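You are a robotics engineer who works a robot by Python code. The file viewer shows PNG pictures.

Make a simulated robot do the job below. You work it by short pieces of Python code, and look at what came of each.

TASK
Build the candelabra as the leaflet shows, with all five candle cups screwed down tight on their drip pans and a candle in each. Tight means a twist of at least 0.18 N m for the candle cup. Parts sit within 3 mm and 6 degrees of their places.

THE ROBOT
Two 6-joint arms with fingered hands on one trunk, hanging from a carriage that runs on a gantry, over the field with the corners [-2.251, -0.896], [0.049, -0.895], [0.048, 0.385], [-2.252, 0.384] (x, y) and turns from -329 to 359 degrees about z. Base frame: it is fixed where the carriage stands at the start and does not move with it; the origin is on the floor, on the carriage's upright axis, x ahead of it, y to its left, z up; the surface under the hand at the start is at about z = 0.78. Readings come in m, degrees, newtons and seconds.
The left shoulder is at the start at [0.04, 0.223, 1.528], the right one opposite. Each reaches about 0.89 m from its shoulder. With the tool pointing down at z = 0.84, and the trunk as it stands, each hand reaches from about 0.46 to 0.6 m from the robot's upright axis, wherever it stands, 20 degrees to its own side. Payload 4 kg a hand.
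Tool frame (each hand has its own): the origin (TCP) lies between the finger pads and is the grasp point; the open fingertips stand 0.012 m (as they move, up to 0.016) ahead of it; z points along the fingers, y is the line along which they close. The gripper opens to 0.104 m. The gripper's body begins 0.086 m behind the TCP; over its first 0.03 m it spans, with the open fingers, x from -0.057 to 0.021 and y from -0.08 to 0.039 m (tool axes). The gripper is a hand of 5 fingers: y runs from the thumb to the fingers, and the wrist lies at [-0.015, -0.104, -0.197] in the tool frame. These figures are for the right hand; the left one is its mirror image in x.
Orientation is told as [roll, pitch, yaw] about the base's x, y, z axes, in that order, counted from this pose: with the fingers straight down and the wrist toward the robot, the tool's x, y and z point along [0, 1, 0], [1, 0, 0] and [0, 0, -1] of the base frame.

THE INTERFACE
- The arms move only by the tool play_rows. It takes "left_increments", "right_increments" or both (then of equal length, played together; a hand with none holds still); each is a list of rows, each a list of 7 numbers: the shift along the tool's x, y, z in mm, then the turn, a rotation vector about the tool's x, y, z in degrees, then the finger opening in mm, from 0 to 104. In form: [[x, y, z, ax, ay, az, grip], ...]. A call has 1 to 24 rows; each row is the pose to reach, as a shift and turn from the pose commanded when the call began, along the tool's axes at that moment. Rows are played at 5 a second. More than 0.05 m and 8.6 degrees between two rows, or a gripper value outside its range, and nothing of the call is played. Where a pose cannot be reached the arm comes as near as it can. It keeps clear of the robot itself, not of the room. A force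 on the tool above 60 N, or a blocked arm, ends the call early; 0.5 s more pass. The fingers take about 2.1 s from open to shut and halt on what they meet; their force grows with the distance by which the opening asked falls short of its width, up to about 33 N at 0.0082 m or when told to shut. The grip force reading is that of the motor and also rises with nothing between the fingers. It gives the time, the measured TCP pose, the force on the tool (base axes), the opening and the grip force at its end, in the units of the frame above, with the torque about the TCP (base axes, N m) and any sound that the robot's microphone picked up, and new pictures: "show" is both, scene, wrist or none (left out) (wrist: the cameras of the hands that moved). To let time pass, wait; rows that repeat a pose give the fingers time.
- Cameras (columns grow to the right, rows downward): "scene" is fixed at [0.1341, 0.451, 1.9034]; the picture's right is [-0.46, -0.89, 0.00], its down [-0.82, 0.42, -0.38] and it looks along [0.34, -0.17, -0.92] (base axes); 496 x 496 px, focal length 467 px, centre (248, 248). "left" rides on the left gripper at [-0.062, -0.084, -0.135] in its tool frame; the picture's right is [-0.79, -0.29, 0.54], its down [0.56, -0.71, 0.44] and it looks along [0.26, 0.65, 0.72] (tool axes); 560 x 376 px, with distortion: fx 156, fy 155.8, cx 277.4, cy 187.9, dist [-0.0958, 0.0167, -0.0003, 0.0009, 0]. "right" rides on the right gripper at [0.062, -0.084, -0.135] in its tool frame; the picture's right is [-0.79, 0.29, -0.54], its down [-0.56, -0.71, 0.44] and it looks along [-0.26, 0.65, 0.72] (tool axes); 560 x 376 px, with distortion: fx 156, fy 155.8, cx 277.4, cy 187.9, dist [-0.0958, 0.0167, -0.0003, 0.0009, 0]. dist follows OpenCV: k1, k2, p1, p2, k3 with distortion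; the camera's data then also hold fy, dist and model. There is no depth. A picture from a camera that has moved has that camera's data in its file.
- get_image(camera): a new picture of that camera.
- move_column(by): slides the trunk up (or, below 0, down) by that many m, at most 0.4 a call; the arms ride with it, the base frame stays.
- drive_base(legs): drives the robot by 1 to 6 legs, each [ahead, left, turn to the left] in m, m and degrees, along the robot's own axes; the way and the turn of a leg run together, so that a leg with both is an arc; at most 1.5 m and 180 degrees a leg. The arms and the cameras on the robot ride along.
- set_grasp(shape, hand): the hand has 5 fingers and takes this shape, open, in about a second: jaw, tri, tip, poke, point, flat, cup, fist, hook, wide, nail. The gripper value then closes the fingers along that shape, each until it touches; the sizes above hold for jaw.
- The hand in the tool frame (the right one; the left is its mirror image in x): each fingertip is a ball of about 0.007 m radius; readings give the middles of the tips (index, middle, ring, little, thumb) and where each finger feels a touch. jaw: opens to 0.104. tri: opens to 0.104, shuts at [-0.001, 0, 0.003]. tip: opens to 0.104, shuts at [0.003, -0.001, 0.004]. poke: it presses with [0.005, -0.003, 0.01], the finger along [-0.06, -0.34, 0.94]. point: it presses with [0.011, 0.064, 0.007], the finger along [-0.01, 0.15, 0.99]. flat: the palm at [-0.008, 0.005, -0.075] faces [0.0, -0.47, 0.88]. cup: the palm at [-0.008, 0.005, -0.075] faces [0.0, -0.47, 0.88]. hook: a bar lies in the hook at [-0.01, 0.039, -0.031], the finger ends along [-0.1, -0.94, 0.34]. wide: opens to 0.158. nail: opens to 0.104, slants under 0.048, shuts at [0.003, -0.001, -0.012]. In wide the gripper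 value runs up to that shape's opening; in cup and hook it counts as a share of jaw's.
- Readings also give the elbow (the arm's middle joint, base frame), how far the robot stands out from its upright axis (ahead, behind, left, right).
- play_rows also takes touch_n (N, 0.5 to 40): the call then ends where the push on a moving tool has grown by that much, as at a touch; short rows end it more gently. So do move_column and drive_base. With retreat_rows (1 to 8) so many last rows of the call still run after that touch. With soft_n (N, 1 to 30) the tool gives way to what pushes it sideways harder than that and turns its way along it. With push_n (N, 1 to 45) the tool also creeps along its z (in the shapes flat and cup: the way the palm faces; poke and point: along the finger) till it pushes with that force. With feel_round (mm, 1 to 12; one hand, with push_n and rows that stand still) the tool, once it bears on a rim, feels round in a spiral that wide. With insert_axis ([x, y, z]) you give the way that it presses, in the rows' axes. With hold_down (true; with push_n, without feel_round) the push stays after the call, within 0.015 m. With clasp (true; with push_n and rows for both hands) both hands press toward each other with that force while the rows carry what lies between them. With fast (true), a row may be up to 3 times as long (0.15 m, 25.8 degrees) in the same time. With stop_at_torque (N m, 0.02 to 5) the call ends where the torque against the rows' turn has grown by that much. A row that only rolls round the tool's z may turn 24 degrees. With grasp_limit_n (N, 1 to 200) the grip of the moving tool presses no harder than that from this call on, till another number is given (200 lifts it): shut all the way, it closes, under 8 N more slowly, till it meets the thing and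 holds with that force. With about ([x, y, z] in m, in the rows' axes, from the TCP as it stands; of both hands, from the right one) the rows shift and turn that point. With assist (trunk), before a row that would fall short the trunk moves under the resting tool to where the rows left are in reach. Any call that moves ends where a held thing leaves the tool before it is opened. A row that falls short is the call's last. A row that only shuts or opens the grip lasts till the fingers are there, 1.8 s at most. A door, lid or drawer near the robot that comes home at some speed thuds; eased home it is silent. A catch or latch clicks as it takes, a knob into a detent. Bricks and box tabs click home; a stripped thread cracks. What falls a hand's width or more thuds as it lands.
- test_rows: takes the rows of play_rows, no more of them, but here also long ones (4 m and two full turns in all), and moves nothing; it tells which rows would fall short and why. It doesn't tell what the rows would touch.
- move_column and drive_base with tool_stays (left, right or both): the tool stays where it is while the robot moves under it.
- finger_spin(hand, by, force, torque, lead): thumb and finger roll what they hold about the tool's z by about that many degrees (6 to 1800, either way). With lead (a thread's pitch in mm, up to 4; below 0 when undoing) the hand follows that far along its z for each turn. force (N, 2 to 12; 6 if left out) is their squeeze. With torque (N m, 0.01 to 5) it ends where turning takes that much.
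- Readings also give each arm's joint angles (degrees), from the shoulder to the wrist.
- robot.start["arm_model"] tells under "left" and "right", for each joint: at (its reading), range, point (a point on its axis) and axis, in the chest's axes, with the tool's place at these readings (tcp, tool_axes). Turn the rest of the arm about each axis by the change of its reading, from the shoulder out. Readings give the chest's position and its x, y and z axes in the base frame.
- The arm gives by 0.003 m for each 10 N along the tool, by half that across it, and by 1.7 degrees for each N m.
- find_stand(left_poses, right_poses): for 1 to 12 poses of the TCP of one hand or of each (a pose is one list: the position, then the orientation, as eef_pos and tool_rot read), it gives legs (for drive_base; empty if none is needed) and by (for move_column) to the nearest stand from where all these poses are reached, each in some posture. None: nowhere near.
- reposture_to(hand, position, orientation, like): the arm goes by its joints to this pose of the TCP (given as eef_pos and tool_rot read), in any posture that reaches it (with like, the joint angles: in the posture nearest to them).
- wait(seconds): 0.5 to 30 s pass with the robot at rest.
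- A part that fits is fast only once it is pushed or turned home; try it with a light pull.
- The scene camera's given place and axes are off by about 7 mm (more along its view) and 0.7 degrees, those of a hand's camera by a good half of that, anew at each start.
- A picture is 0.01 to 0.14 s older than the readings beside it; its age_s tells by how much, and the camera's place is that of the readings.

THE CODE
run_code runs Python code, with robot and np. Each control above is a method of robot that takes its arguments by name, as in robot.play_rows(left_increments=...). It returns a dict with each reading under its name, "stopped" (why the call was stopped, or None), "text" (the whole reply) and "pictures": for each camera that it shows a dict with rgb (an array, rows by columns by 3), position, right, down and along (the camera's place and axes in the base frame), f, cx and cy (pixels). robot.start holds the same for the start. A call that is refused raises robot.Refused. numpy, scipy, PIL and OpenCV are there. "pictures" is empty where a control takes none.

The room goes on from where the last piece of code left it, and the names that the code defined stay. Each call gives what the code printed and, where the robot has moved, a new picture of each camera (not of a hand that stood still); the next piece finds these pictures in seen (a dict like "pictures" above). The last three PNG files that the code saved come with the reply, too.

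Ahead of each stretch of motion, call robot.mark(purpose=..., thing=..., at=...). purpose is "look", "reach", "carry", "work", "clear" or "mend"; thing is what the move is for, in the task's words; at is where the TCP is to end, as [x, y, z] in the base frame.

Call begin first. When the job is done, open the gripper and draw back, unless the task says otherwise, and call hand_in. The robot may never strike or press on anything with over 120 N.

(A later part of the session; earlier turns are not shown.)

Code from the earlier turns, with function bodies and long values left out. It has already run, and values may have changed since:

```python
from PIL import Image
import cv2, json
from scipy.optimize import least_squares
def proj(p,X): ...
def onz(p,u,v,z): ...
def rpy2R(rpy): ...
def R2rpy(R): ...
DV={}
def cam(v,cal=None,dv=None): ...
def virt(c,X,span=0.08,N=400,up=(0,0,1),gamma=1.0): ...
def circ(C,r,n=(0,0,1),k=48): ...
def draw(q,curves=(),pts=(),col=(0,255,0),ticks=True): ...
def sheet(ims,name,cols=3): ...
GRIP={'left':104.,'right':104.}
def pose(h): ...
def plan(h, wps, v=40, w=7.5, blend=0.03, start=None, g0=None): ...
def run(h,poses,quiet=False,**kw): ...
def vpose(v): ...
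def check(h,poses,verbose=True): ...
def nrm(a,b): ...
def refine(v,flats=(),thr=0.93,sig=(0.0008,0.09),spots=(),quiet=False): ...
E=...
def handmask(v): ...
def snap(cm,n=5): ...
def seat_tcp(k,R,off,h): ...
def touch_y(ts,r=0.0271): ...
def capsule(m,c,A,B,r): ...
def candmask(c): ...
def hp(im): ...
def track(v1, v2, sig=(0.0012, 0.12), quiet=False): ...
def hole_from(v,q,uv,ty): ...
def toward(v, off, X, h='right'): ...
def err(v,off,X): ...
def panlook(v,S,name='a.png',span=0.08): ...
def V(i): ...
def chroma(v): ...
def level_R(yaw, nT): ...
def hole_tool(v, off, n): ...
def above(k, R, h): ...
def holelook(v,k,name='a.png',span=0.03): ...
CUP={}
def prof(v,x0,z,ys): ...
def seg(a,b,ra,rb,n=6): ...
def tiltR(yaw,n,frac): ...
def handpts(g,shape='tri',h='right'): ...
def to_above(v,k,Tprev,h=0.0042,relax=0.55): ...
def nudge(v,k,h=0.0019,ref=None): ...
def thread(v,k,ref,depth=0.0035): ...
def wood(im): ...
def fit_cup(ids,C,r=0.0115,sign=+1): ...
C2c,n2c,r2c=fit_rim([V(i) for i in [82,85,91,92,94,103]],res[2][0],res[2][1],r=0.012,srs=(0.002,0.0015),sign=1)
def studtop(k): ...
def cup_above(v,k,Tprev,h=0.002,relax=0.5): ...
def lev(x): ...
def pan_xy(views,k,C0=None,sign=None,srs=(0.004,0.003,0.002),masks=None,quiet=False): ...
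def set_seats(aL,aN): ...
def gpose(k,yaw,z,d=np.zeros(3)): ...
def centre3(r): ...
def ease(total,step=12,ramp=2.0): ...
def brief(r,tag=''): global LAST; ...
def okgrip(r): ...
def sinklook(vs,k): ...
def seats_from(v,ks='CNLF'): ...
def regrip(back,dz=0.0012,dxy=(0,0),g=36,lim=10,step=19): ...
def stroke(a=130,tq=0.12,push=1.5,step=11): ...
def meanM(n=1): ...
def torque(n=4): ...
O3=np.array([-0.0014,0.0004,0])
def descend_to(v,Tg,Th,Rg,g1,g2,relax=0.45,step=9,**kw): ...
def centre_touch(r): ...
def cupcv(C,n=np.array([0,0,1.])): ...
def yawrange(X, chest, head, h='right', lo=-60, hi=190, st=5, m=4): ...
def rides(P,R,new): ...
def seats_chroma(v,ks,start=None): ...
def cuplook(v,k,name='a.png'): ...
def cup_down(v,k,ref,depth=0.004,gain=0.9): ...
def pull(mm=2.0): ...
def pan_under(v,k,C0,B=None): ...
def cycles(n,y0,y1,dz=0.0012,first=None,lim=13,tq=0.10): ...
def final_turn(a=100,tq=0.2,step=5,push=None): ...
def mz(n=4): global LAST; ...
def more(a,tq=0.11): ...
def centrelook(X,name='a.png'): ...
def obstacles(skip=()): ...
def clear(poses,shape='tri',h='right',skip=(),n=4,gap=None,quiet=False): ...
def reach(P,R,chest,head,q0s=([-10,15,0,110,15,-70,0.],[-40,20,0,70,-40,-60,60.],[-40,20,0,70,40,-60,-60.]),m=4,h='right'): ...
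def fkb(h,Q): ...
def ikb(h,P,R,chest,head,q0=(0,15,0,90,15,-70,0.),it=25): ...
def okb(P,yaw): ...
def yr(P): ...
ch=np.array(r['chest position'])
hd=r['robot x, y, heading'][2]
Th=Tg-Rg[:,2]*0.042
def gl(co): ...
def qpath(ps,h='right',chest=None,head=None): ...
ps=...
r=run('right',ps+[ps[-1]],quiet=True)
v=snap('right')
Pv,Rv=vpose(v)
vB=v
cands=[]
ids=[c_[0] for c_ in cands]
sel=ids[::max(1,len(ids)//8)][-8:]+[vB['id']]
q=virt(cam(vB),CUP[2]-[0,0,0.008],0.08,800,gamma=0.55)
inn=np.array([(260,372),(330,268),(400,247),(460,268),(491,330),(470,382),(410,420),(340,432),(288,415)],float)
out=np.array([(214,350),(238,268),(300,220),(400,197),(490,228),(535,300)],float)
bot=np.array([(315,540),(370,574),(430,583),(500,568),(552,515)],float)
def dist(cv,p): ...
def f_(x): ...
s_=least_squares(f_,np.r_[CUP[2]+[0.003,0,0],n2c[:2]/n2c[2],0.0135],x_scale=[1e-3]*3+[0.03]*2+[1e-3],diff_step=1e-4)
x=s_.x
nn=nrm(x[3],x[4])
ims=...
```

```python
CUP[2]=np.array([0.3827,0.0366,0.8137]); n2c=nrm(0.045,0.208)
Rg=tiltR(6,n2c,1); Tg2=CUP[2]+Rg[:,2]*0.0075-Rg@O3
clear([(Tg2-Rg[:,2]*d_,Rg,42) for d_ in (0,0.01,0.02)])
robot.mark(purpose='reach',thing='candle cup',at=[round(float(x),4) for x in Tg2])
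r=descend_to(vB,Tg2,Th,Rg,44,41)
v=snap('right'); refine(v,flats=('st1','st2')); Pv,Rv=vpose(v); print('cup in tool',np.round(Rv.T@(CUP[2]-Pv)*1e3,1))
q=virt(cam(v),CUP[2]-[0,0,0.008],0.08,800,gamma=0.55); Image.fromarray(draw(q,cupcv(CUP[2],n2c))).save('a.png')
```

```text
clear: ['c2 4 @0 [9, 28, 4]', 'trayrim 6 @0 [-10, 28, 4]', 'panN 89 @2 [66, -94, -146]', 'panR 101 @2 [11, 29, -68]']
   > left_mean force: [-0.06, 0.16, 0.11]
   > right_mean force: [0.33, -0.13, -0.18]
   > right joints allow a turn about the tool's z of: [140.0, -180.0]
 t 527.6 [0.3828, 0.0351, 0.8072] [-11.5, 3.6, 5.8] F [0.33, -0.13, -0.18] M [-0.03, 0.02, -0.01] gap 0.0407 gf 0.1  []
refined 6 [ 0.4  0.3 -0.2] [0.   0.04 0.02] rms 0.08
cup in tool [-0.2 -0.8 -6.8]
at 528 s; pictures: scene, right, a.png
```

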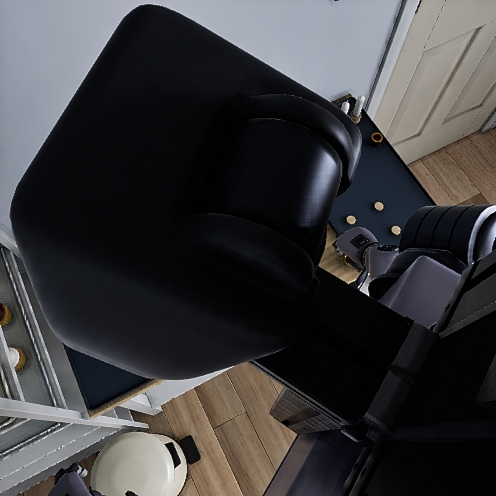

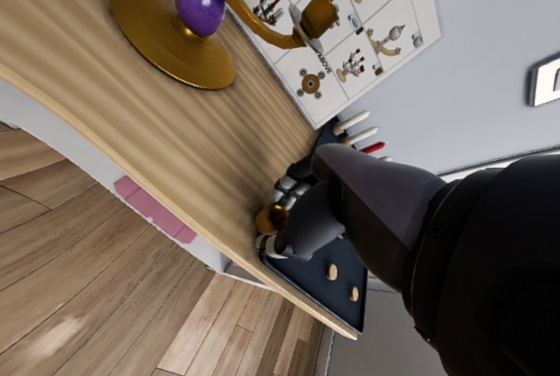

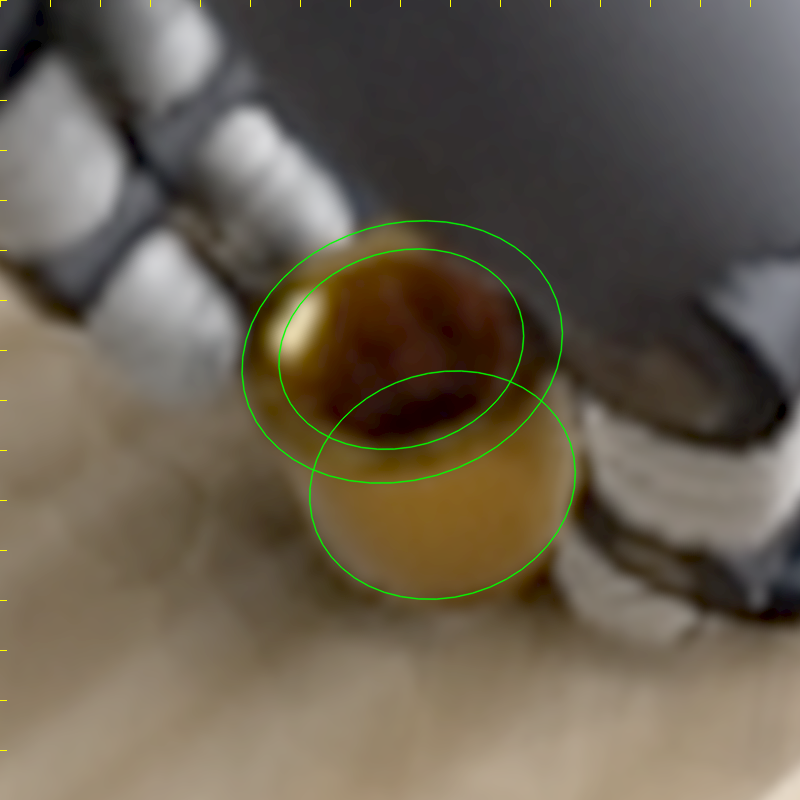

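```python
d=[1.0,-0.9,0.7]
r=robot.play_rows(right_increments=[[*d,0,0,0,38],[*d,0,0,0,0],[*d,0,0,0,0]],grasp_limit_n=10,show='none'); GRIP['right']=0; brief(r); print(r.get('right_touch'), centre_touch(r) if okgrip(r) else None)
v=snap('right'); refine(v,flats=('st1','st2')); Pv,Rv=vpose(v)
q=virt(cam(v),CUP[2]-[0,0,0.008],0.08,800,gamma=0.55); Image.fromarray(draw(q,cupcv(CUP[2],n2c))).save('a.png'); print('cup in tool',np.round(Rv.T@(CUP[2]-Pv)*1e3,1))
```

```text
t 529.3 [0.3806, 0.0368, 0.806] [-11.6, 3.6, 5.8] F [0.0, 0.48, 0.06] M [0.01, 0.0, -0.02] gap 0.0218 gf 9.7  []
[[0.0051, 0.0102, 0.0042], [-0.009, 0.0114, 0.0031], None, None, [-0.0012, -0.015, 0.003]] (array([-3. , -1.2]), np.float64(13.9))
refined 6 [ 0.8  0.2 -0.3] [ 0.02  0.07 -0.  ] rms 0.12
cup in tool [-2.1  0.8 -7.8]
at 529 s; pictures: scene, right, a.png
```

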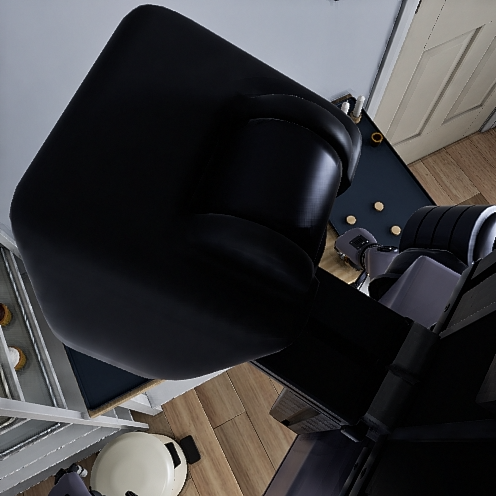

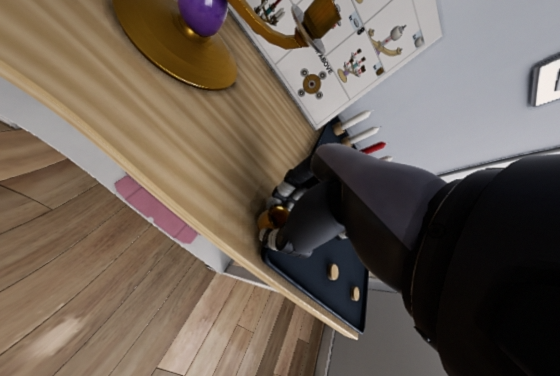

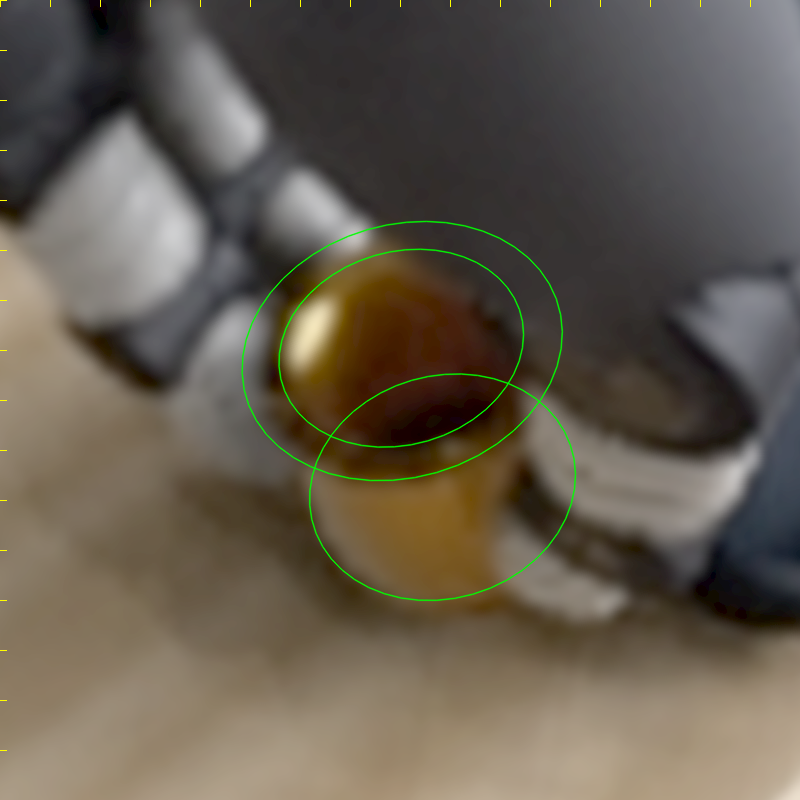

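```python
del CUP[2]; HELD=seg([-0.002,0,-0.002],[-0.002,0,0.010],0.016,0.016,3)
print('F range',yawrange(E['F']+[0,0,0.03],ch,hd),yawrange(E['F']+[0,0,0.065],ch,hd))
P,R=pose('right'); oB=np.array([-0.002,0.0,0.0226])
RF=rpy2R([0,0,105]); ThF=studtop('F')+[0,0,0.028]-RF@oB
ps=plan('right',[(P-R[:,2]*0.03,R,0),(np.array([0.44,0.045,0.89]),tiltR(15,n2c,0.5),0),(np.array([0.54,0.08,0.965]),rpy2R([0,0,45]),0),(np.array([0.585,0.19,1.005]),rpy2R([0,0,80]),0),(ThF+[0,0,0.004],rpy2R([0,0,102]),0),(ThF,RF,0)],32,7.5,0.025)
ok_=check('right',ps); clear(ps[2:],gap=22)
robot.mark(purpose='carry',thing='candle cup',at=[round(float(x),4) for x in studtop('F')-RF@oB])
if ok_:
    r=run('right',ps+[ps[-1]]*2,quiet=True); brief(r); print(r.get('right_touch'),centre_touch(r))
    v=snap('right'); refine(v); vF=v; print(seats_chroma(v,'CNF')); cuplook(v,'F')
```

```text
F range (-26, 129) (-21, 124)
check n=18 margin 1 maxdq 44 min|q6| 3 q2 20..82 rack 0.54 err 0.0206 [  11.   35.    0.   82. -109.   88.  100.]
clear: ['armF 24 @15 [-2, 0, 10]', 'panF 32 @13 [-2, 0, 10]', 'trayrim 47 @0 [-2, 0, 10]', 'cupR 49 @8 [-2, 0, 10]']
at 529 s; pictures: none, as the robot has not moved
```

```python
ps=plan('right',[(P-R[:,2]*0.03,R,0),(np.array([0.44,0.048,0.885]),tiltR(8,n2c,0.5),0),(np.array([0.545,0.07,0.94]),rpy2R([0,0,12]),0),(np.array([0.60,0.16,1.0]),rpy2R([0,0,30]),0),(np.array([0.592,0.24,1.008]),rpy2R([0,0,62]),0),(ThF+[0.002,-0.008,0.006],rpy2R([0,0,95]),0),(ThF,RF,0)],34,7.8,0.025)
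ok_=check('right',ps); clear(ps[2:],gap=22); qpath(ps)
```

```text
check n=22 margin 14 maxdq 11 min|q6| 34 q2 20..57 rack 0.54 err 0.0000 [  9.  28.   0. 105.  64. -95. -60.]
clear: ['armF 24 @19 [-2, 0, 10]', 'panF 33 @19 [-2, 0, 10]', 'trayrim 50 @0 [-2, 0, 10]', 'cupR 53 @6 [-2, 0, 10]']
[0.381 0.039 0.818] [-12.   4.   6.] [-49.  20.   0. 102. -29. -34.  58.] 0.0000
[0.393 0.044 0.843] [-10.   3.   6.] [-51.  24.   0. 107. -24. -38.  57.] 0.0000
[0.417 0.046 0.865] [-8.  3.  7.] [-51.  30.   0. 111. -19. -39.  59.] 0.0000
[0.442 0.049 0.885] [-6.  2.  8.] [-52.  37.   0. 113. -15. -39.  63.] 0.0000
[0.47  0.054 0.901] [-4.  2.  9.] [-51.  43.   0. 114. -10. -39.  65.] 0.0000
[0.499 0.06  0.916] [-2.  1. 10.] [-50.  48.   0. 114.  -6. -38.  67.] 0.0000
[0.527 0.067 0.931] [-1.  0. 11.] [-48.  54.   0. 114.  -2. -37.  68.] 0.0000
[0.55  0.08  0.946] [-0.  0. 14.] [-45.  57.   0. 115.   4. -37.  65.] 0.0000
[0.565 0.103 0.962] [ 0.  0. 19.] [-40.  57.   0. 117.  12. -40.  54.] 0.0000
[0.58  0.128 0.978] [ 0.  0. 24.] [-34.  55.   0. 119.  20. -44.  43.] 0.0000
[0.594 0.152 0.993] [ 0.  0. 29.] [-27.  53.   0. 120.  27. -49.  32.] 0.0000
[0.599 0.173 1.001] [ 0.  0. 35.] [-22.  50.   0. 120.  33. -53.  21.] 0.0000
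[0.597 0.191 1.003] [ 0.  0. 43.] [-19.  48.   0. 120.  39. -56.  10.] 0.0000
[0.595 0.21  1.005] [ 0.  0. 50.] [-15.  45.   0. 119.  44. -59.  -1.] 0.0000
[0.593 0.229 1.007] [ 0.  0. 58.] [-11.  42.   0. 119.  48. -64. -10.] 0.0000
[0.591 0.243 1.007] [ 0.  0. 65.] [ -7.  40.   0. 117.  53. -69. -19.] 0.0000
[0.588 0.254 1.006] [ 0.  0. 73.] [ -4.  38.   0. 116.  57. -73. -28.] 0.0000
[0.585 0.263 1.005] [ 0.  0. 80.] [ -1.  36.   0. 114.  60. -77. -36.] 0.0000
[0.582 0.273 1.004] [ 0.  0. 88.] [  2.  34.   0. 111.  62. -83. -43.] 0.0000
[0.58  0.282 1.002] [ 0.  0. 95.] [  5.  31.   0. 109.  64. -88. -51.] 0.0000
[0.578 0.288 0.998] [  0.   0. 102.] [  8.  29.   0. 106.  64. -93. -57.] 0.0000
[0.578 0.29  0.997] [  0.   0. 105.] [  9.  28.   0. 105.  64. -95. -60.] 0.0000
at 529 s; pictures: none, as the robot has not moved
```

```python
r=run('right',ps+[ps[-1]]*2,quiet=True); brief(r); print(r.get('right_touch'),centre_touch(r))
v=snap('right'); refine(v); vF=v; print(seats_chroma(v,'CNF')); cuplook(v,'F')
```

```text
> left_mean force: [-0.16, 0.03, 0.11]
   > right_mean force: [-0.05, -0.08, -0.94]
   > right_touch: [[0.005, 0.0105, 0.0038], [-0.009, 0.0119, 0.0028], -, -, [-0.0007, -0.016, 0.0035]]
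   > right joints allow a turn about the tool's z of: [190.0, -20.0]
 t 534.2 [0.5801, 0.2902, 0.9957] [0.1, -0.1, 104.6] F [-0.05, -0.08, -0.94] M [0.04, 0.04, 0.01] gap 0.0214 gf 9.9  []
[[0.005, 0.0105, 0.0038], [-0.009, 0.0119, 0.0028], None, None, [-0.0007, -0.016, 0.0035]] (array([-3.3, -1.6]), np.float64(14.6))
refined 9 [ 0.6  0.9 -0.4] [-0.01 -0.04  0.06] rms 0.30
C [0.4872 0.2576 0.9659] tilt 0.0 to az -12 r 0.0280 [38] med 0.6
C [0.3978 0.2235 0.9455] tilt 0.0 to az -61 r 0.0280 [39] med 0.26
C [0.5816 0.2926 0.9429] tilt 0.0 to az 102 r 0.0280 [22] med 0.62
{'C': array([0.48723659, 0.25758956, 0.96592352]), 'N': array([0.39775131, 0.2234861 , 0.94545309]), 'F': array([0.5815677 , 0.29259976, 0.94294791])}
at 534 s; pictures: scene, right, a.png
```

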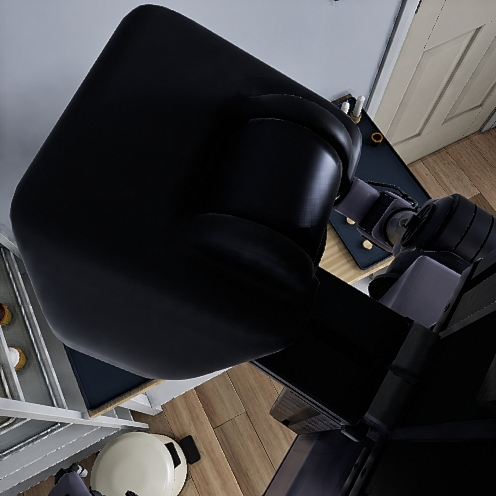

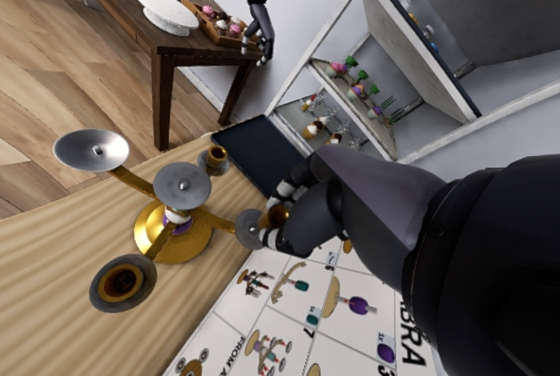

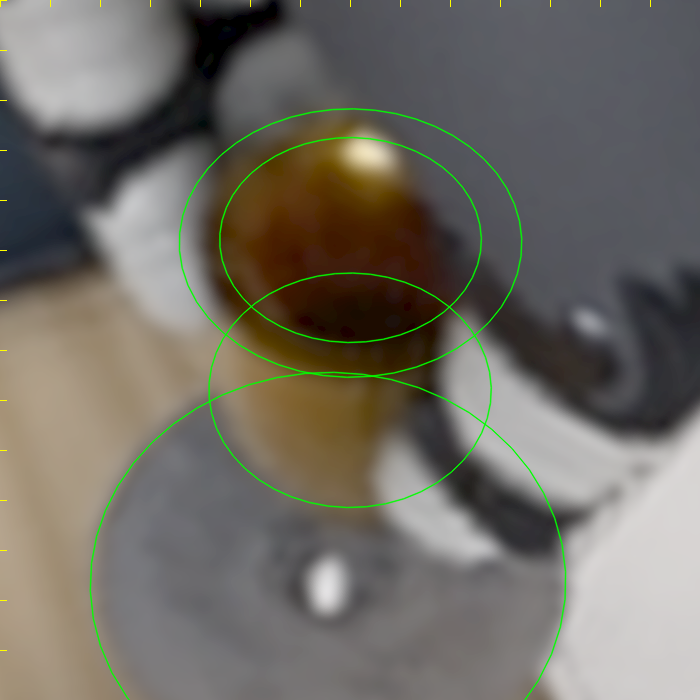

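```python
def toolview(v,N=500,span=0.06,g=0.55,ctr=(0,0,0.008)):
    Pv,Rv=vpose(v); return virt(cam(v),Pv+Rv@np.array(ctr),span,N,up=-Rv[:,2],gamma=g),Pv,Rv
for i in range(122,150):
    w=V(i); Pv,Rv=vpose(w); print(i,np.round(Pv,4),np.round(R2rpy(Rv)),end=' | ')
print(vF['id'])
```

```text
122 [0.4857 0.0938 0.8303] [-0.  0.  8.] | 123 [0.4812 0.0945 0.8041] [-0.  0.  8.] | 124 [0.4855 0.0922 0.8033] [-0.  0.  8.] | 125 [0.5221 0.1583 0.9497] [ 0.  0. 20.] | 126 [0.5204 0.1575 0.9225] [ 0.  0. 20.] | 127 [0.5214 0.1586 0.9184] [ 0.  0. 20.] | 128 [0.5174 0.161  0.9167] [ 1. -0. 90.] | 129 [0.0757 0.8071 0.9129] [-0.  0. 30.] | 130 [0.5336 0.1692 0.9561] [-0.  0. 45.] | 131 [0.5318 0.1688 0.9399] [ -0.  -0. 100.] | 132 [0.5309 0.1678 0.92  ] [ -0.  -0. 100.] | 133 [0.5308 0.1682 0.9154] [  0.   0. -30.] | 134 [0.531  0.1678 0.9156] [  0.   0. -30.] | 135 [0.5312 0.1687 0.9137] [  0.   0. -30.] | 136 [0.5331 0.1671 0.9088] [  0.  -0. -32.] | 137 [0.5363 0.1608 0.9136] [-0. -0. 24.] | 138 [0.5323 0.1731 0.9129] [ 0.  0. 24.] | 139 [0.5314 0.1675 0.9125] [  0.  -0. 108.] | 140 [0.533  0.1645 0.9136] [-0.  0. 48.] | 141 [0.5276 0.1672 0.9122] [-0.  0. 90.] | 142 [0.3893 0.0844 0.8285] [ 0.  0. -5.] | 143 [0.3931 0.0867 0.8043] [ 0.  0. -5.] | 144 [0.3926 0.088  0.8041] [ 0.  0. -5.] | 145 [0.0777 0.8073 0.9117] [-0.  0. 30.] | 146 [0.4564 0.337  1.0207] [-0.  0. 66.] | 147 [0.4547 0.3488 0.9513] [ -0.   0. 122.] | 148 [0.4556 0.348  0.9222] [ -0.   0. 122.] | 149 [0.4566 0.3498 0.9195] [  0.   0. 122.] | 164
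at 534 s; pictures: none, as the robot has not moved
```

```python
def inhand(v,ob,nk=np.array([0,0,-1.]),N=500,g=0.55,lab=True):
    q,Pv,Rv=toolview(v,N,g=g); B=Pv+Rv@np.array(ob); nn=Rv@np.array(nk)
    im=draw(q,cupcv(B+0.0303*nn,nn)+[circ(B+0.001*nn,0.0125,nn)]); cv2.putText(im,str(v['id']),(10,30),0,0.8,(255,255,0),2); return im,q
ims=[inhand(V(125),(-0.0014,0.0004,0.0226))[0],inhand(V(147),(0.0017,0.0004,0.0226))[0],inhand(vF,(-0.002,0.0,0.0226))[0]]
ims+=[toolview(V(i))[0]['rgb'] for i in (125,147,164)]
sheet(ims,'a.png',3)
```

```text
at 534 s; pictures: a.png
```

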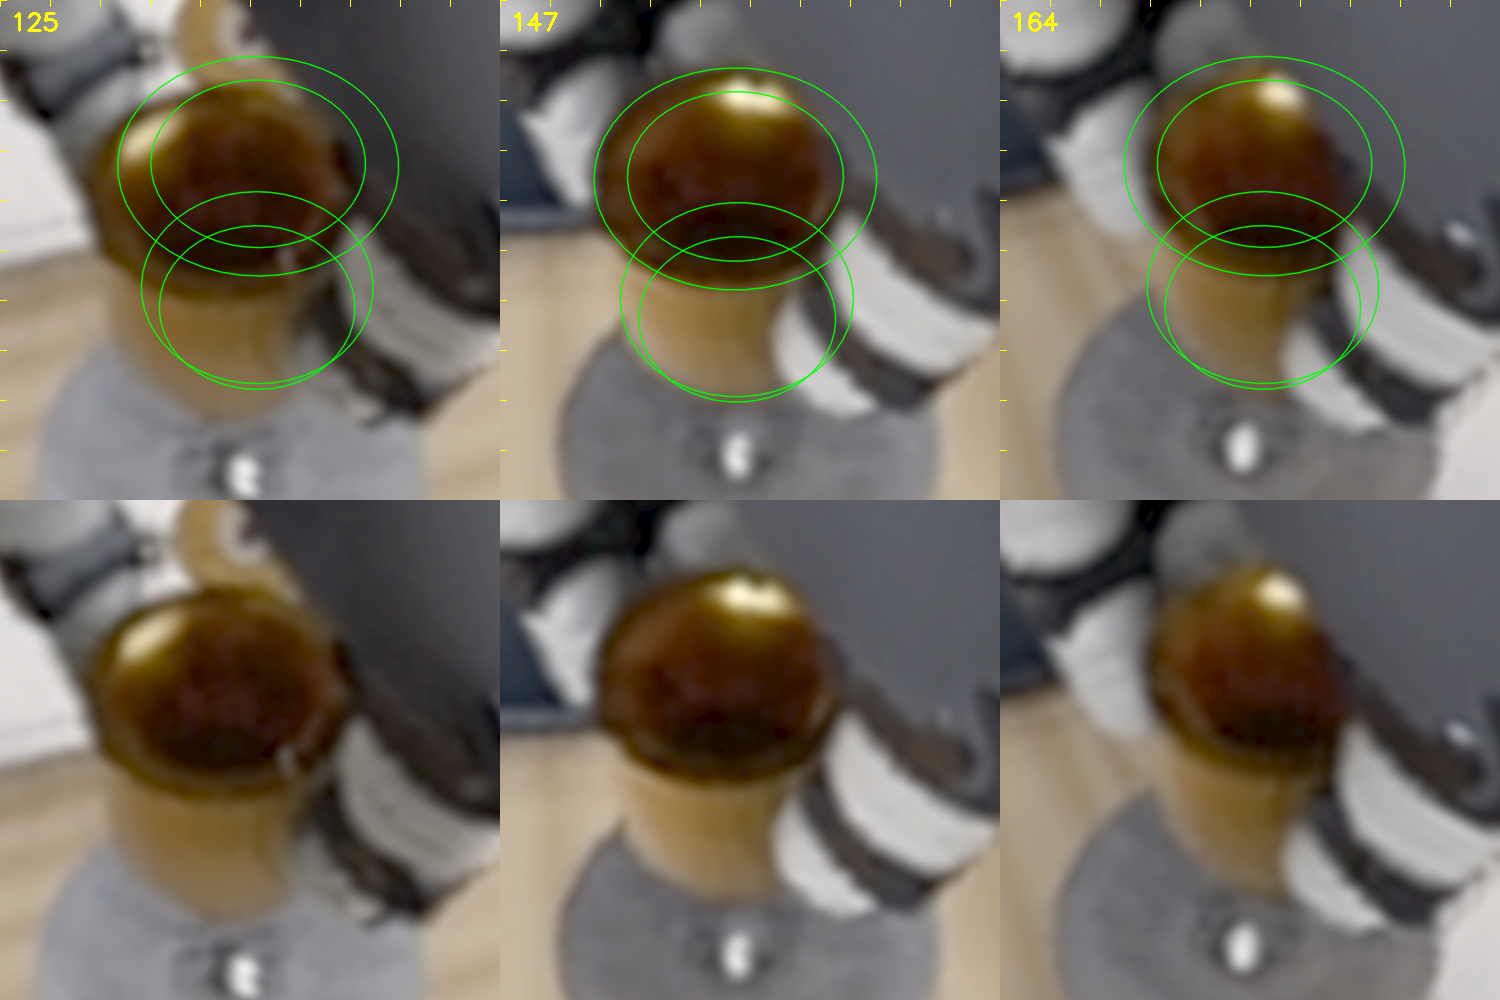

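```python
vF2=snap('right'); DV[vF2['id']]=DV[vF['id']].copy()
def grid(im,st=50):
    im=im.copy()
    for a in range(0,im.shape[0],st):
        for b_ in range(0,im.shape[1],st): cv2.circle(im,(b_,a),1,(0,255,255),-1)
    return im
q147=toolview(V(147),700,0.06,0.6); q164=toolview(vF,700,0.06,0.6); q165=toolview(vF2,700,0.06,0.6)
def chro(q):
    a=q['rgb'].astype(float); g=(a[...,0]-a[...,2])/(a.sum(2)+30); return np.dstack([np.clip(g*700+20,0,255).astype(np.uint8)]*3)
sheet([grid(q147[0]['rgb']),grid(((q164[0]['rgb'].astype(int)+q165[0]['rgb'])//2).astype(np.uint8)),grid(chro(q147[0])),grid(chro(q164[0]))],'a.png',2)
T_=[]
for i in range(4):
    r=robot.wait(seconds=0.5); T_.append([r['right_touch'][i] for i in (0,1,4)])
print(np.round(np.array(T_)*1e3,1)); print(r['right_fingertips'],centre3(r)); LAST=r
```

```text
[[[  5.   11.2   4.8]
  [ -8.5  11.9   3. ]
  [ -0.7 -16.2   2.4]]

 [[  4.8  10.1   2.7]
  [ -8.7  12.3   3.1]
  [ -1.1 -16.3   2.3]]

 [[  4.4  10.5   3.9]
  [ -8.8  12.3   2.5]
  [ -1.3 -15.6   2.7]]

 [[  5.   10.7   4.1]
  [ -9.1  11.6   3.2]
  [ -1.1 -15.8   3.2]]]
[[0.0067, 0.0153, 0.0039], [-0.0101, 0.0167, 0.0033], [-0.027, -0.0037, -0.0661], [-0.042, -0.0076, -0.0701], [0.0002, -0.0211, 0.0036]] (array([-0.00317639, -0.00171672]), np.float64(0.019675155546844347))
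at 536 s; pictures: scene, a.png
```

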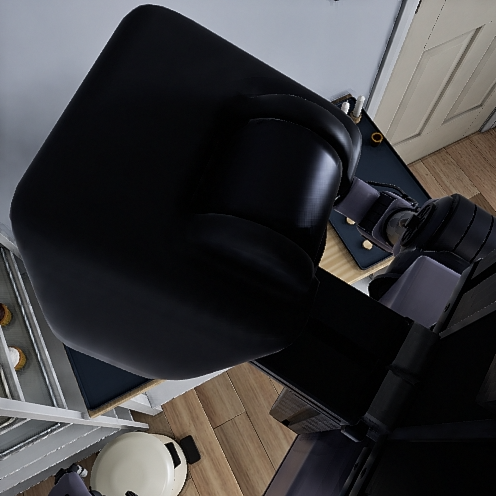

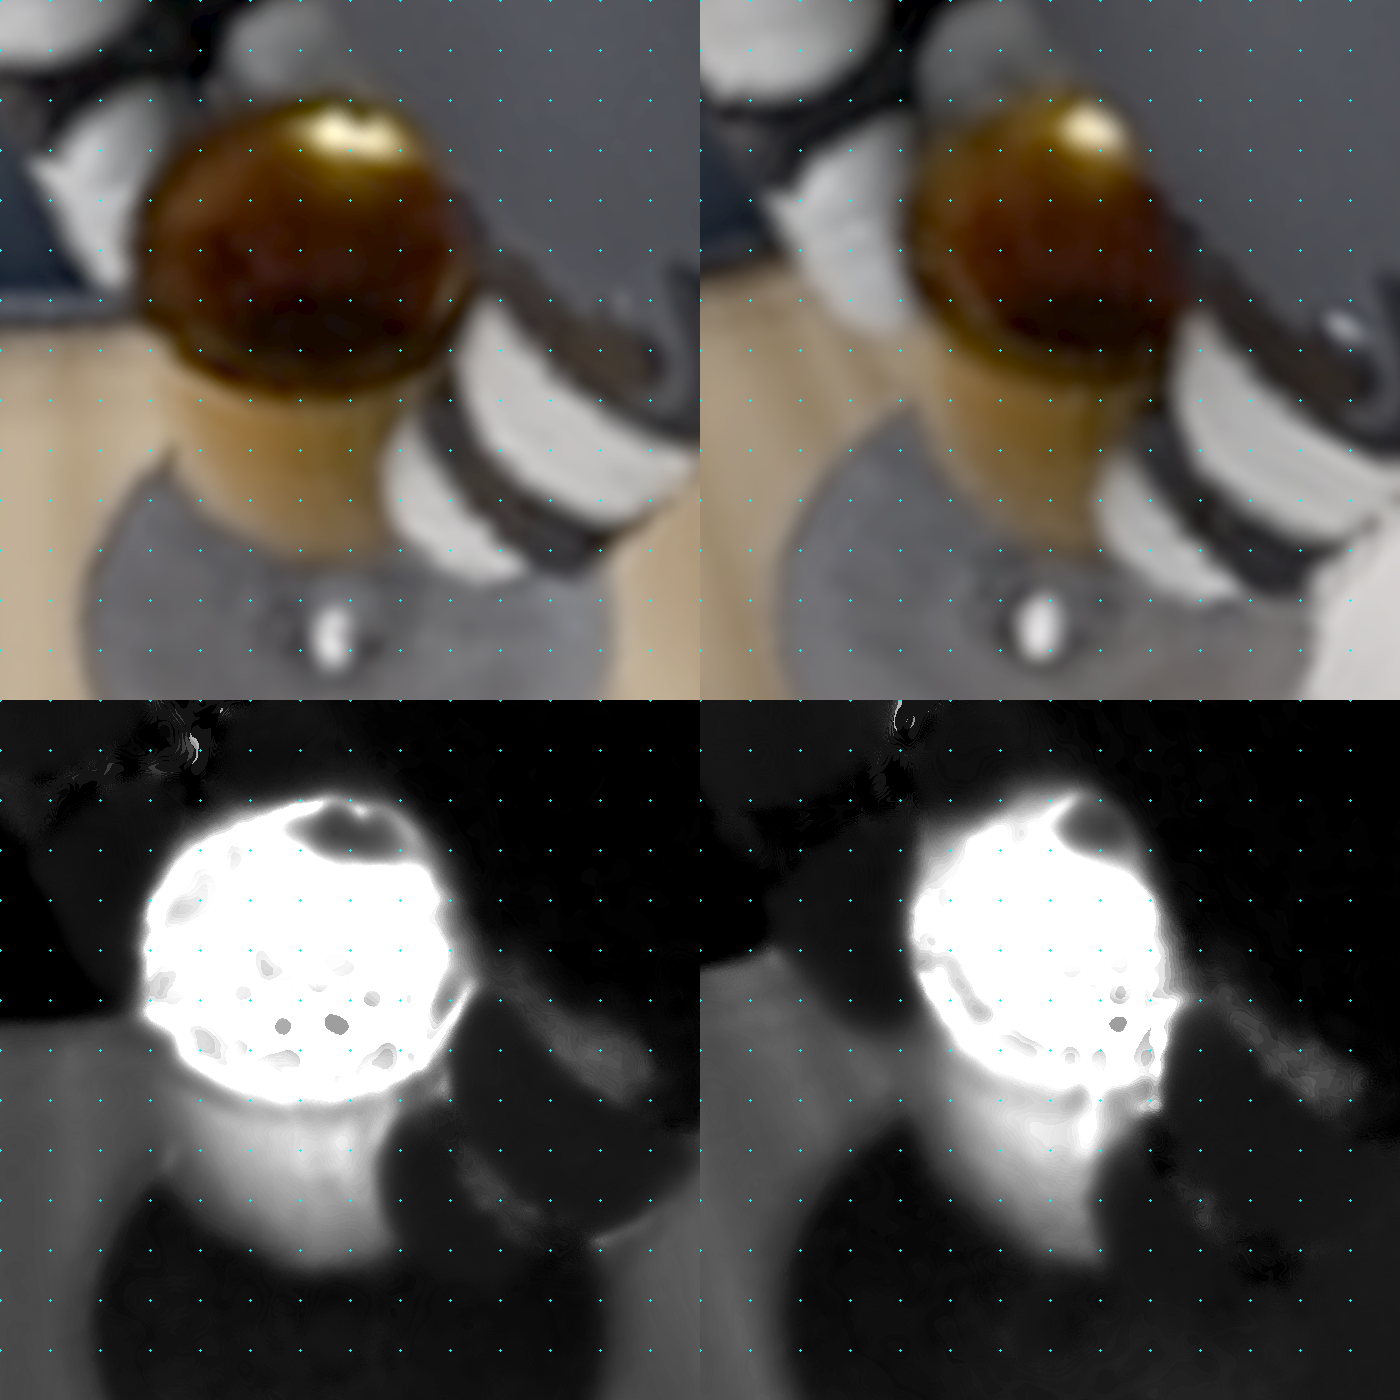

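```python
def cupfit(qq,lip,bot,touch=None,x0=(0,0,0.0226),rb=0.0135,hb=0.028,zs=0.0008):
    q,Pv,Rv=qq; lip=np.array(lip,float); bot=np.array(bot,float)
    def sd(cv,p):
        u=proj(q,cv); D=np.linalg.norm(u[None]-p[:,None],axis=2); j=D.argmin(1); c=u.mean(0)
        return D.min(1)*np.sign(np.linalg.norm(p-c,axis=1)-np.linalg.norm(u[j]-c,axis=1))
    def f(x):
        nk=-nrm(x[3],x[4]); nn=Rv@nk; B=Pv+Rv@x[:3]; T=B+0.0303*nn
        o=[sd(circ(T-0.0007*nn,0.0157,nn,600),lip)/4,sd(circ(T-hb*nn,rb,nn,600),bot)/4,[(x[2]-0.0226)/zs],x[3:5]/0.05]
        if touch is not None: c=x[:3]+nk*(x[2]-0.0035); o.append((c[:2]-touch)/[0.0008,0.0005])
        return np.concatenate(o)
    s=least_squares(f,np.r_[x0,0.001,0.001],x_scale=[1e-3]*3+[0.03]*2,jac=lambda x:np.array([(f(x+h)-f(x-h))/(2*h.sum()) for h in np.diag([1e-4]*3+[3e-3]*2)]).T)
    print(np.round(s.x[:3]*1e3,1),'tilt',np.round(np.degrees(s.x[3:]),1),np.round(s.fun,1)); return s.x[:3],-nrm(*s.x[3:])
lip147=[(135,260),(150,185),(210,127),(310,97),(170,345),(230,385),(305,401),(390,385)]; bot147=[(178,465),(212,517),(260,551),(325,570),(370,566)]
lip164=[(208,240),(222,175),(280,117),(365,88),(232,315),(290,365),(370,388),(420,387)]; bot164=[(242,460),(290,520),(340,553),(390,568)]
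for rb,hb in ((0.0135,0.028),(0.0125,0.029),(0.012,0.0303)):
    a_=cupfit(q147,lip147,bot147,rb=rb,hb=hb); b_=cupfit(q164,lip164,bot164,rb=rb,hb=hb); c_=cupfit(q164,lip164,bot164,np.array([-0.0032,-0.0017]),rb=rb,hb=hb,zs=0.002)
```

```text
[ 2.2 -0.2 22.2] tilt [ 1.1 -1.9] [-1.4 -0.3  0.5  0.7  0.5  0.9  0.5 -1.6  1.  -0.6 -0.5  0.8  0.9 -0.5
  0.4 -0.7]
[-2.4 -3.1 21.6] tilt [ 2.1 -1.6] [-1.  -0.2  0.7  1.2  0.2  0.8  0.2 -0.7  0.6 -1.2  0.3  2.  -1.3  0.7
 -0.5]
[-2.6 -2.6 22.2] tilt [ 2.1 -1.3] [-1.1 -0.2  0.7  1.3  0.1  0.7  0.1 -0.7  0.4 -1.1  0.6  2.4 -0.2  0.7
 -0.4 -0.  -1. ]
[ 3.1 -0.1 22.1] tilt [ 2.5 -1.6] [-1.6 -0.6  0.4  1.2  0.6  1.   0.5 -1.8  1.6 -0.7 -0.8  0.9  1.5 -0.6
  0.9 -0.6]
[-1.6 -2.9 21.6] tilt [ 3.4 -1. ] [-1.1 -0.3  0.7  1.6  0.3  0.9  0.1 -0.9  1.  -1.3  0.3  2.3 -1.2  1.2
 -0.4]
[-1.8 -2.4 22.3] tilt [ 3.5 -0.9] [-1.1 -0.3  0.8  1.8  0.4  0.9  0.2 -0.9  0.8 -1.3  0.5  2.6 -0.2  1.2
 -0.3  0.3 -0.9]
[ 3.1  0.5 22.5] tilt [ 2.8 -0.9] [-1.5 -0.8  0.1  1.1  0.8  1.1  0.4 -1.9  2.2 -0.8 -1.1  0.7  1.6 -0.1
  1.  -0.3]
[-1.7 -2.3 22. ] tilt [ 3.6 -0.3] [-1.1 -0.5  0.4  1.4  0.5  1.   0.  -1.   1.5 -1.6 -0.1  2.2 -0.7  1.3
 -0.1]
[-1.7 -2.1 22.2] tilt [ 3.6 -0.3] [-1.1 -0.5  0.3  1.4  0.5  1.   0.1 -1.   1.4 -1.5  0.1  2.4 -0.2  1.3
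 -0.1  0.3 -0.6]
at 536 s; pictures: none, as the robot has not moved
```

```python
oB=np.array([-0.0028,-0.002,0.0224])
print('stud F by blob',onz(q164[0],339,628,E['F'][2]+0.007),' L by blob',onz(q147[0],333,637,E['L'][2]+0.007))
print('L pan in 147',pan_xy([V(147)],'L',C0=[0.4555,0.35,0],masks=[handmask(V(147))]), seats_chroma(V(147),'L',{'L':np.array([0.4555,0.35,0])}))
Fa=pan_xy([vF],'F',masks=[handmask(vF)])
q=virt(cam(vF),E['F']+[0,0,0.0075],0.08,800,gamma=0.7)
im=draw(q,[circ(np.r_[E['F'][:2],0.943],0.028)],[studtop('F')]); q['rgb']=im
im=draw(q,[circ([0.5816,0.2926,0.943],0.028)],col=(255,0,255))
Image.fromarray(im).save('a.png')
```

```text
stud F by blob [0.57853659 0.28869025 0.9425    ]  L by blob [0.45294326 0.3466009  0.8947    ]
C [0.4544 0.3492 0.8953] tilt 0.0 to az 57 r 0.0280 [29] med 0.35
C [0.4556 0.3508 0.8951] tilt 0.0 to az 132 r 0.0280 [25] med 0.74
L pan in 147 [0.4543896  0.3492166  0.89526999] {'L': array([0.45564969, 0.35078131, 0.89507519])}
C [0.5806 0.2919 0.943 ] tilt 0.0 to az 9 r 0.0283 [23] med 0.34
at 536 s; pictures: a.png
```

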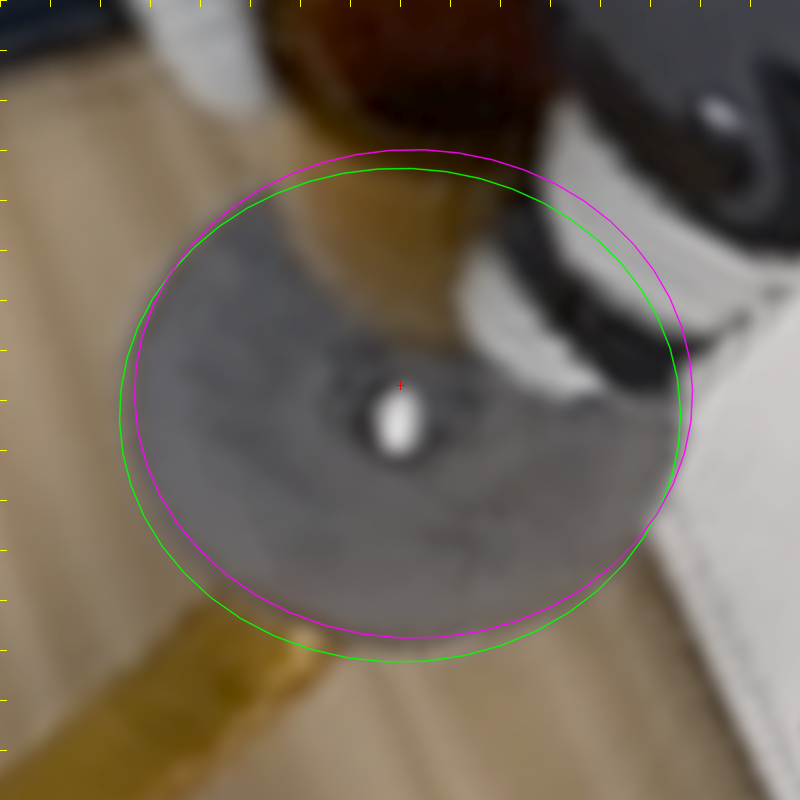

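```python
E['F'][:2]=[0.5804,0.2914]; HELD=seg([-0.003,-0.002,-0.002],[-0.003,-0.002,0.010],0.016,0.016,3)
robot.mark(purpose='carry',thing='candle cup',at=[round(float(x),4) for x in studtop('F')-RF@oB])
w=cup_above(vF,'F',ThF,h=0.003)
```

```text
t 538.0 stopped None base [0.0438, 0.3466, 29.0] chest [0.0423, 0.3437, 1.4323]
  right [0.5774, 0.2903, 0.9706] [0.2, 0.0, 104.6] F [0.4, -0.4, -0.8] M [0.03, 0.06, -0.01] gap 0.0214 gf 10.3 q [7.9, 26.2, 0.0, 101.6, 62.1, -93.4, -63.4]
   > left_mean force: [-0.31, -0.15, -0.21]
   > right_mean force: [0.22, -0.1, -0.46]
   > right_touch: [[0.0053, 0.0112, 0.0034], [-0.0091, 0.0117, 0.0026], -, -, [0.0007, -0.016, 0.0033]]
   > right joints allow a turn about the tool's z of: [190.0, -30.0]
track 9337 11926 [ 0.4  1.7 -0.9] [ 0.1   0.   -0.01] +- [0.11 0.09 0.07] cost/n 0.149
error mm [ 0.54 -0.56 -1.69]
at 538 s; pictures: scene, right, a.png
```

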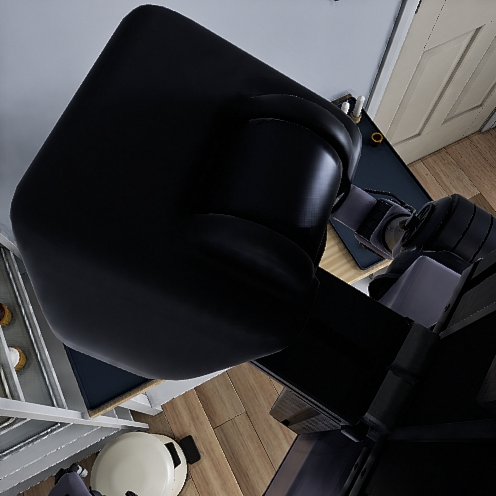

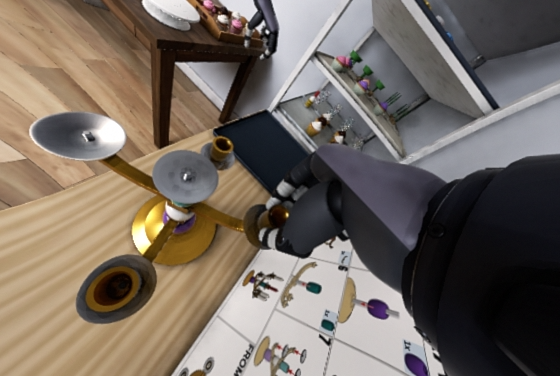

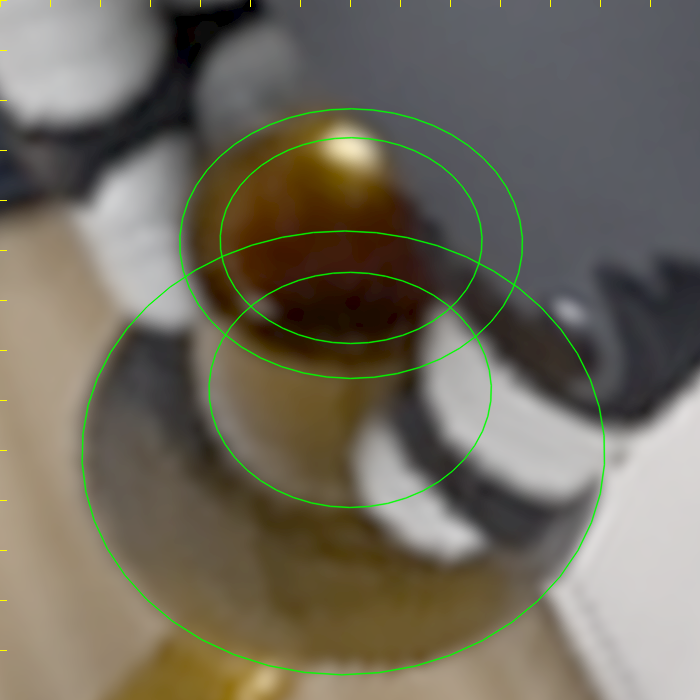

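```python
w2=cup_down(w,'F',w,depth=0.004,gain=0.8)
```

```text
[-0.4  0.4 -1.3]
   > right_touch: [[0.005, 0.0113, 0.0042], [-0.0089, 0.0122, 0.0029], -, -, [-0.0009, -0.0158, 0.0031]]
   > right joints allow a turn about the tool's z of: [190.0, -30.0]
 t 540.5 [0.5766, 0.2918, 0.9668] [0.1, 0.1, 104.6] F [1.6, 0.7, 0.7] M [-0.01, 0.01, -0.02] gap 0.0214 gf 9.6  []
track 11010 14261 [ 1.   0.9 -1. ] [0.18 0.06 0.02] +- [0.09 0.08 0.06] cost/n 0.077
error mm [ 0.41  0.1  -2.62]
at 541 s; pictures: scene, right, a.png
```

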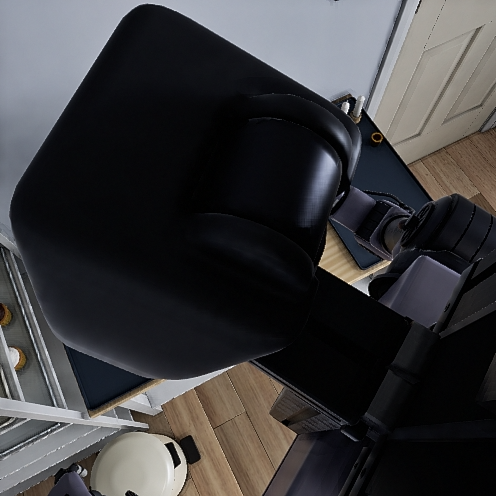

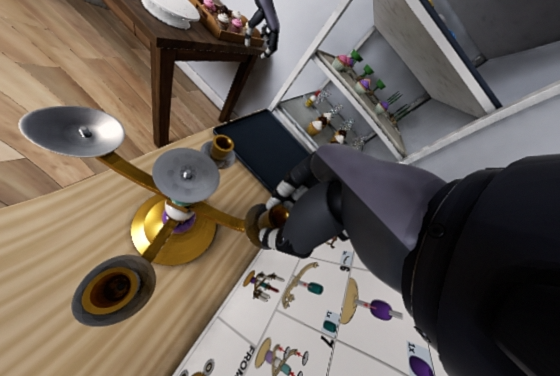

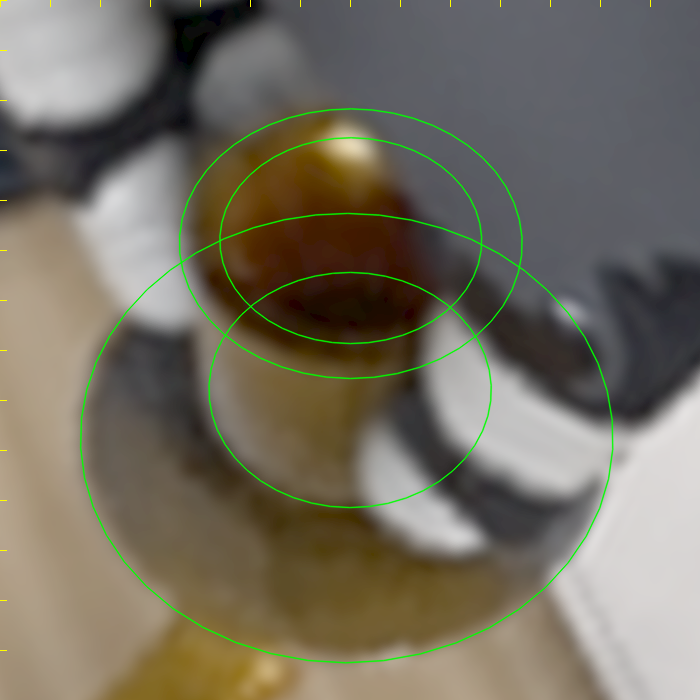

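```python
AB=[-0.0029,-0.0019,0]
robot.mark(purpose='work',thing='candle cup',at=[0.579,0.291,0.965])
r=stroke(122,tq=0.12,push=2,step=10)
w3=snap('right'); refine(w3); err(w3,oB,studtop('F')); cuplook(w3,'F')
```

```text
turn   t 544.5 [0.5843, 0.2934, 0.9659] [-0.3, 0.3, -17.1] F [0.99, 0.46, 1.76] M [0.0, -0.01, 0.01] gap 0.0221 gf 10.1  []
      [[0.0052, 0.0109, 0.0034], [-0.0087, 0.0113, 0.0032], None, None, [-0.0004, -0.0151, 0.0026]]
refined 19 [-0.5 -0.4 -1.4] [-0.08  0.04  0.03] rms 0.13
error mm [ 0.52 -0.59 -3.86]
at 544 s; pictures: scene, right, a.png
```

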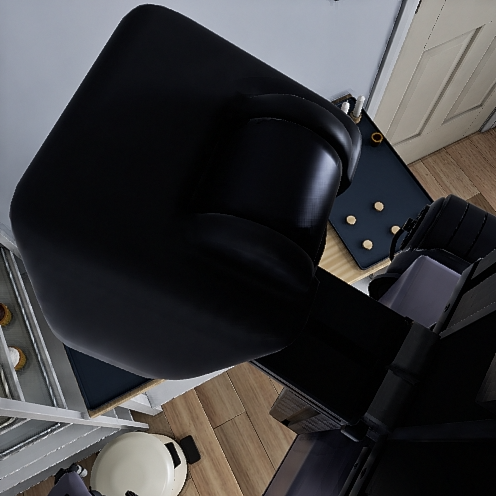

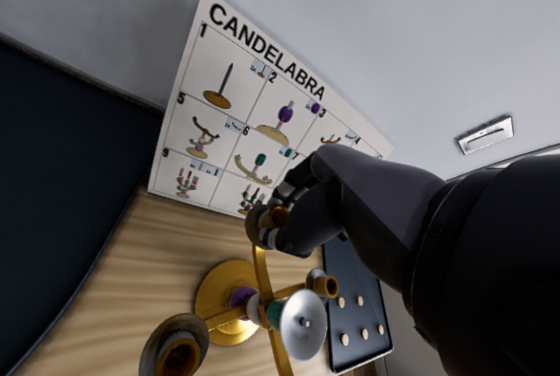

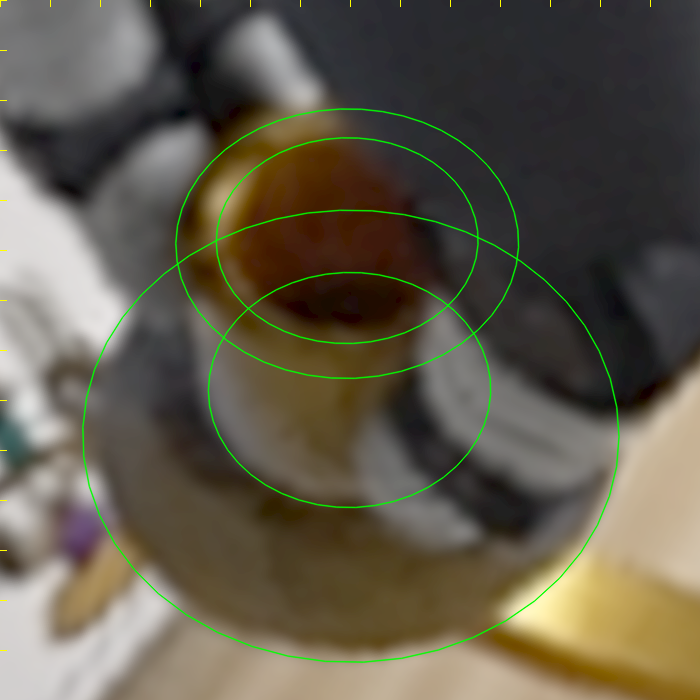

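```python
r=pull(5)
w4=snap('right'); refine(w4); err(w4,oB,studtop('F')); cuplook(w4,'F')
```

```text
pull   t 545.7 [0.5823, 0.294, 0.968] [-0.3, 0.3, -17.1] F [-0.69, -0.63, -1.05] M [0.04, 0.03, 0.04] gap 0.0211 gf 10.2  []
refined 20 [ 0.2 -0.8 -0.5] [-0.1   0.02  0.03] rms 0.13
error mm [-0.8  -0.41 -0.89]
at 546 s; pictures: scene, right, a.png
```

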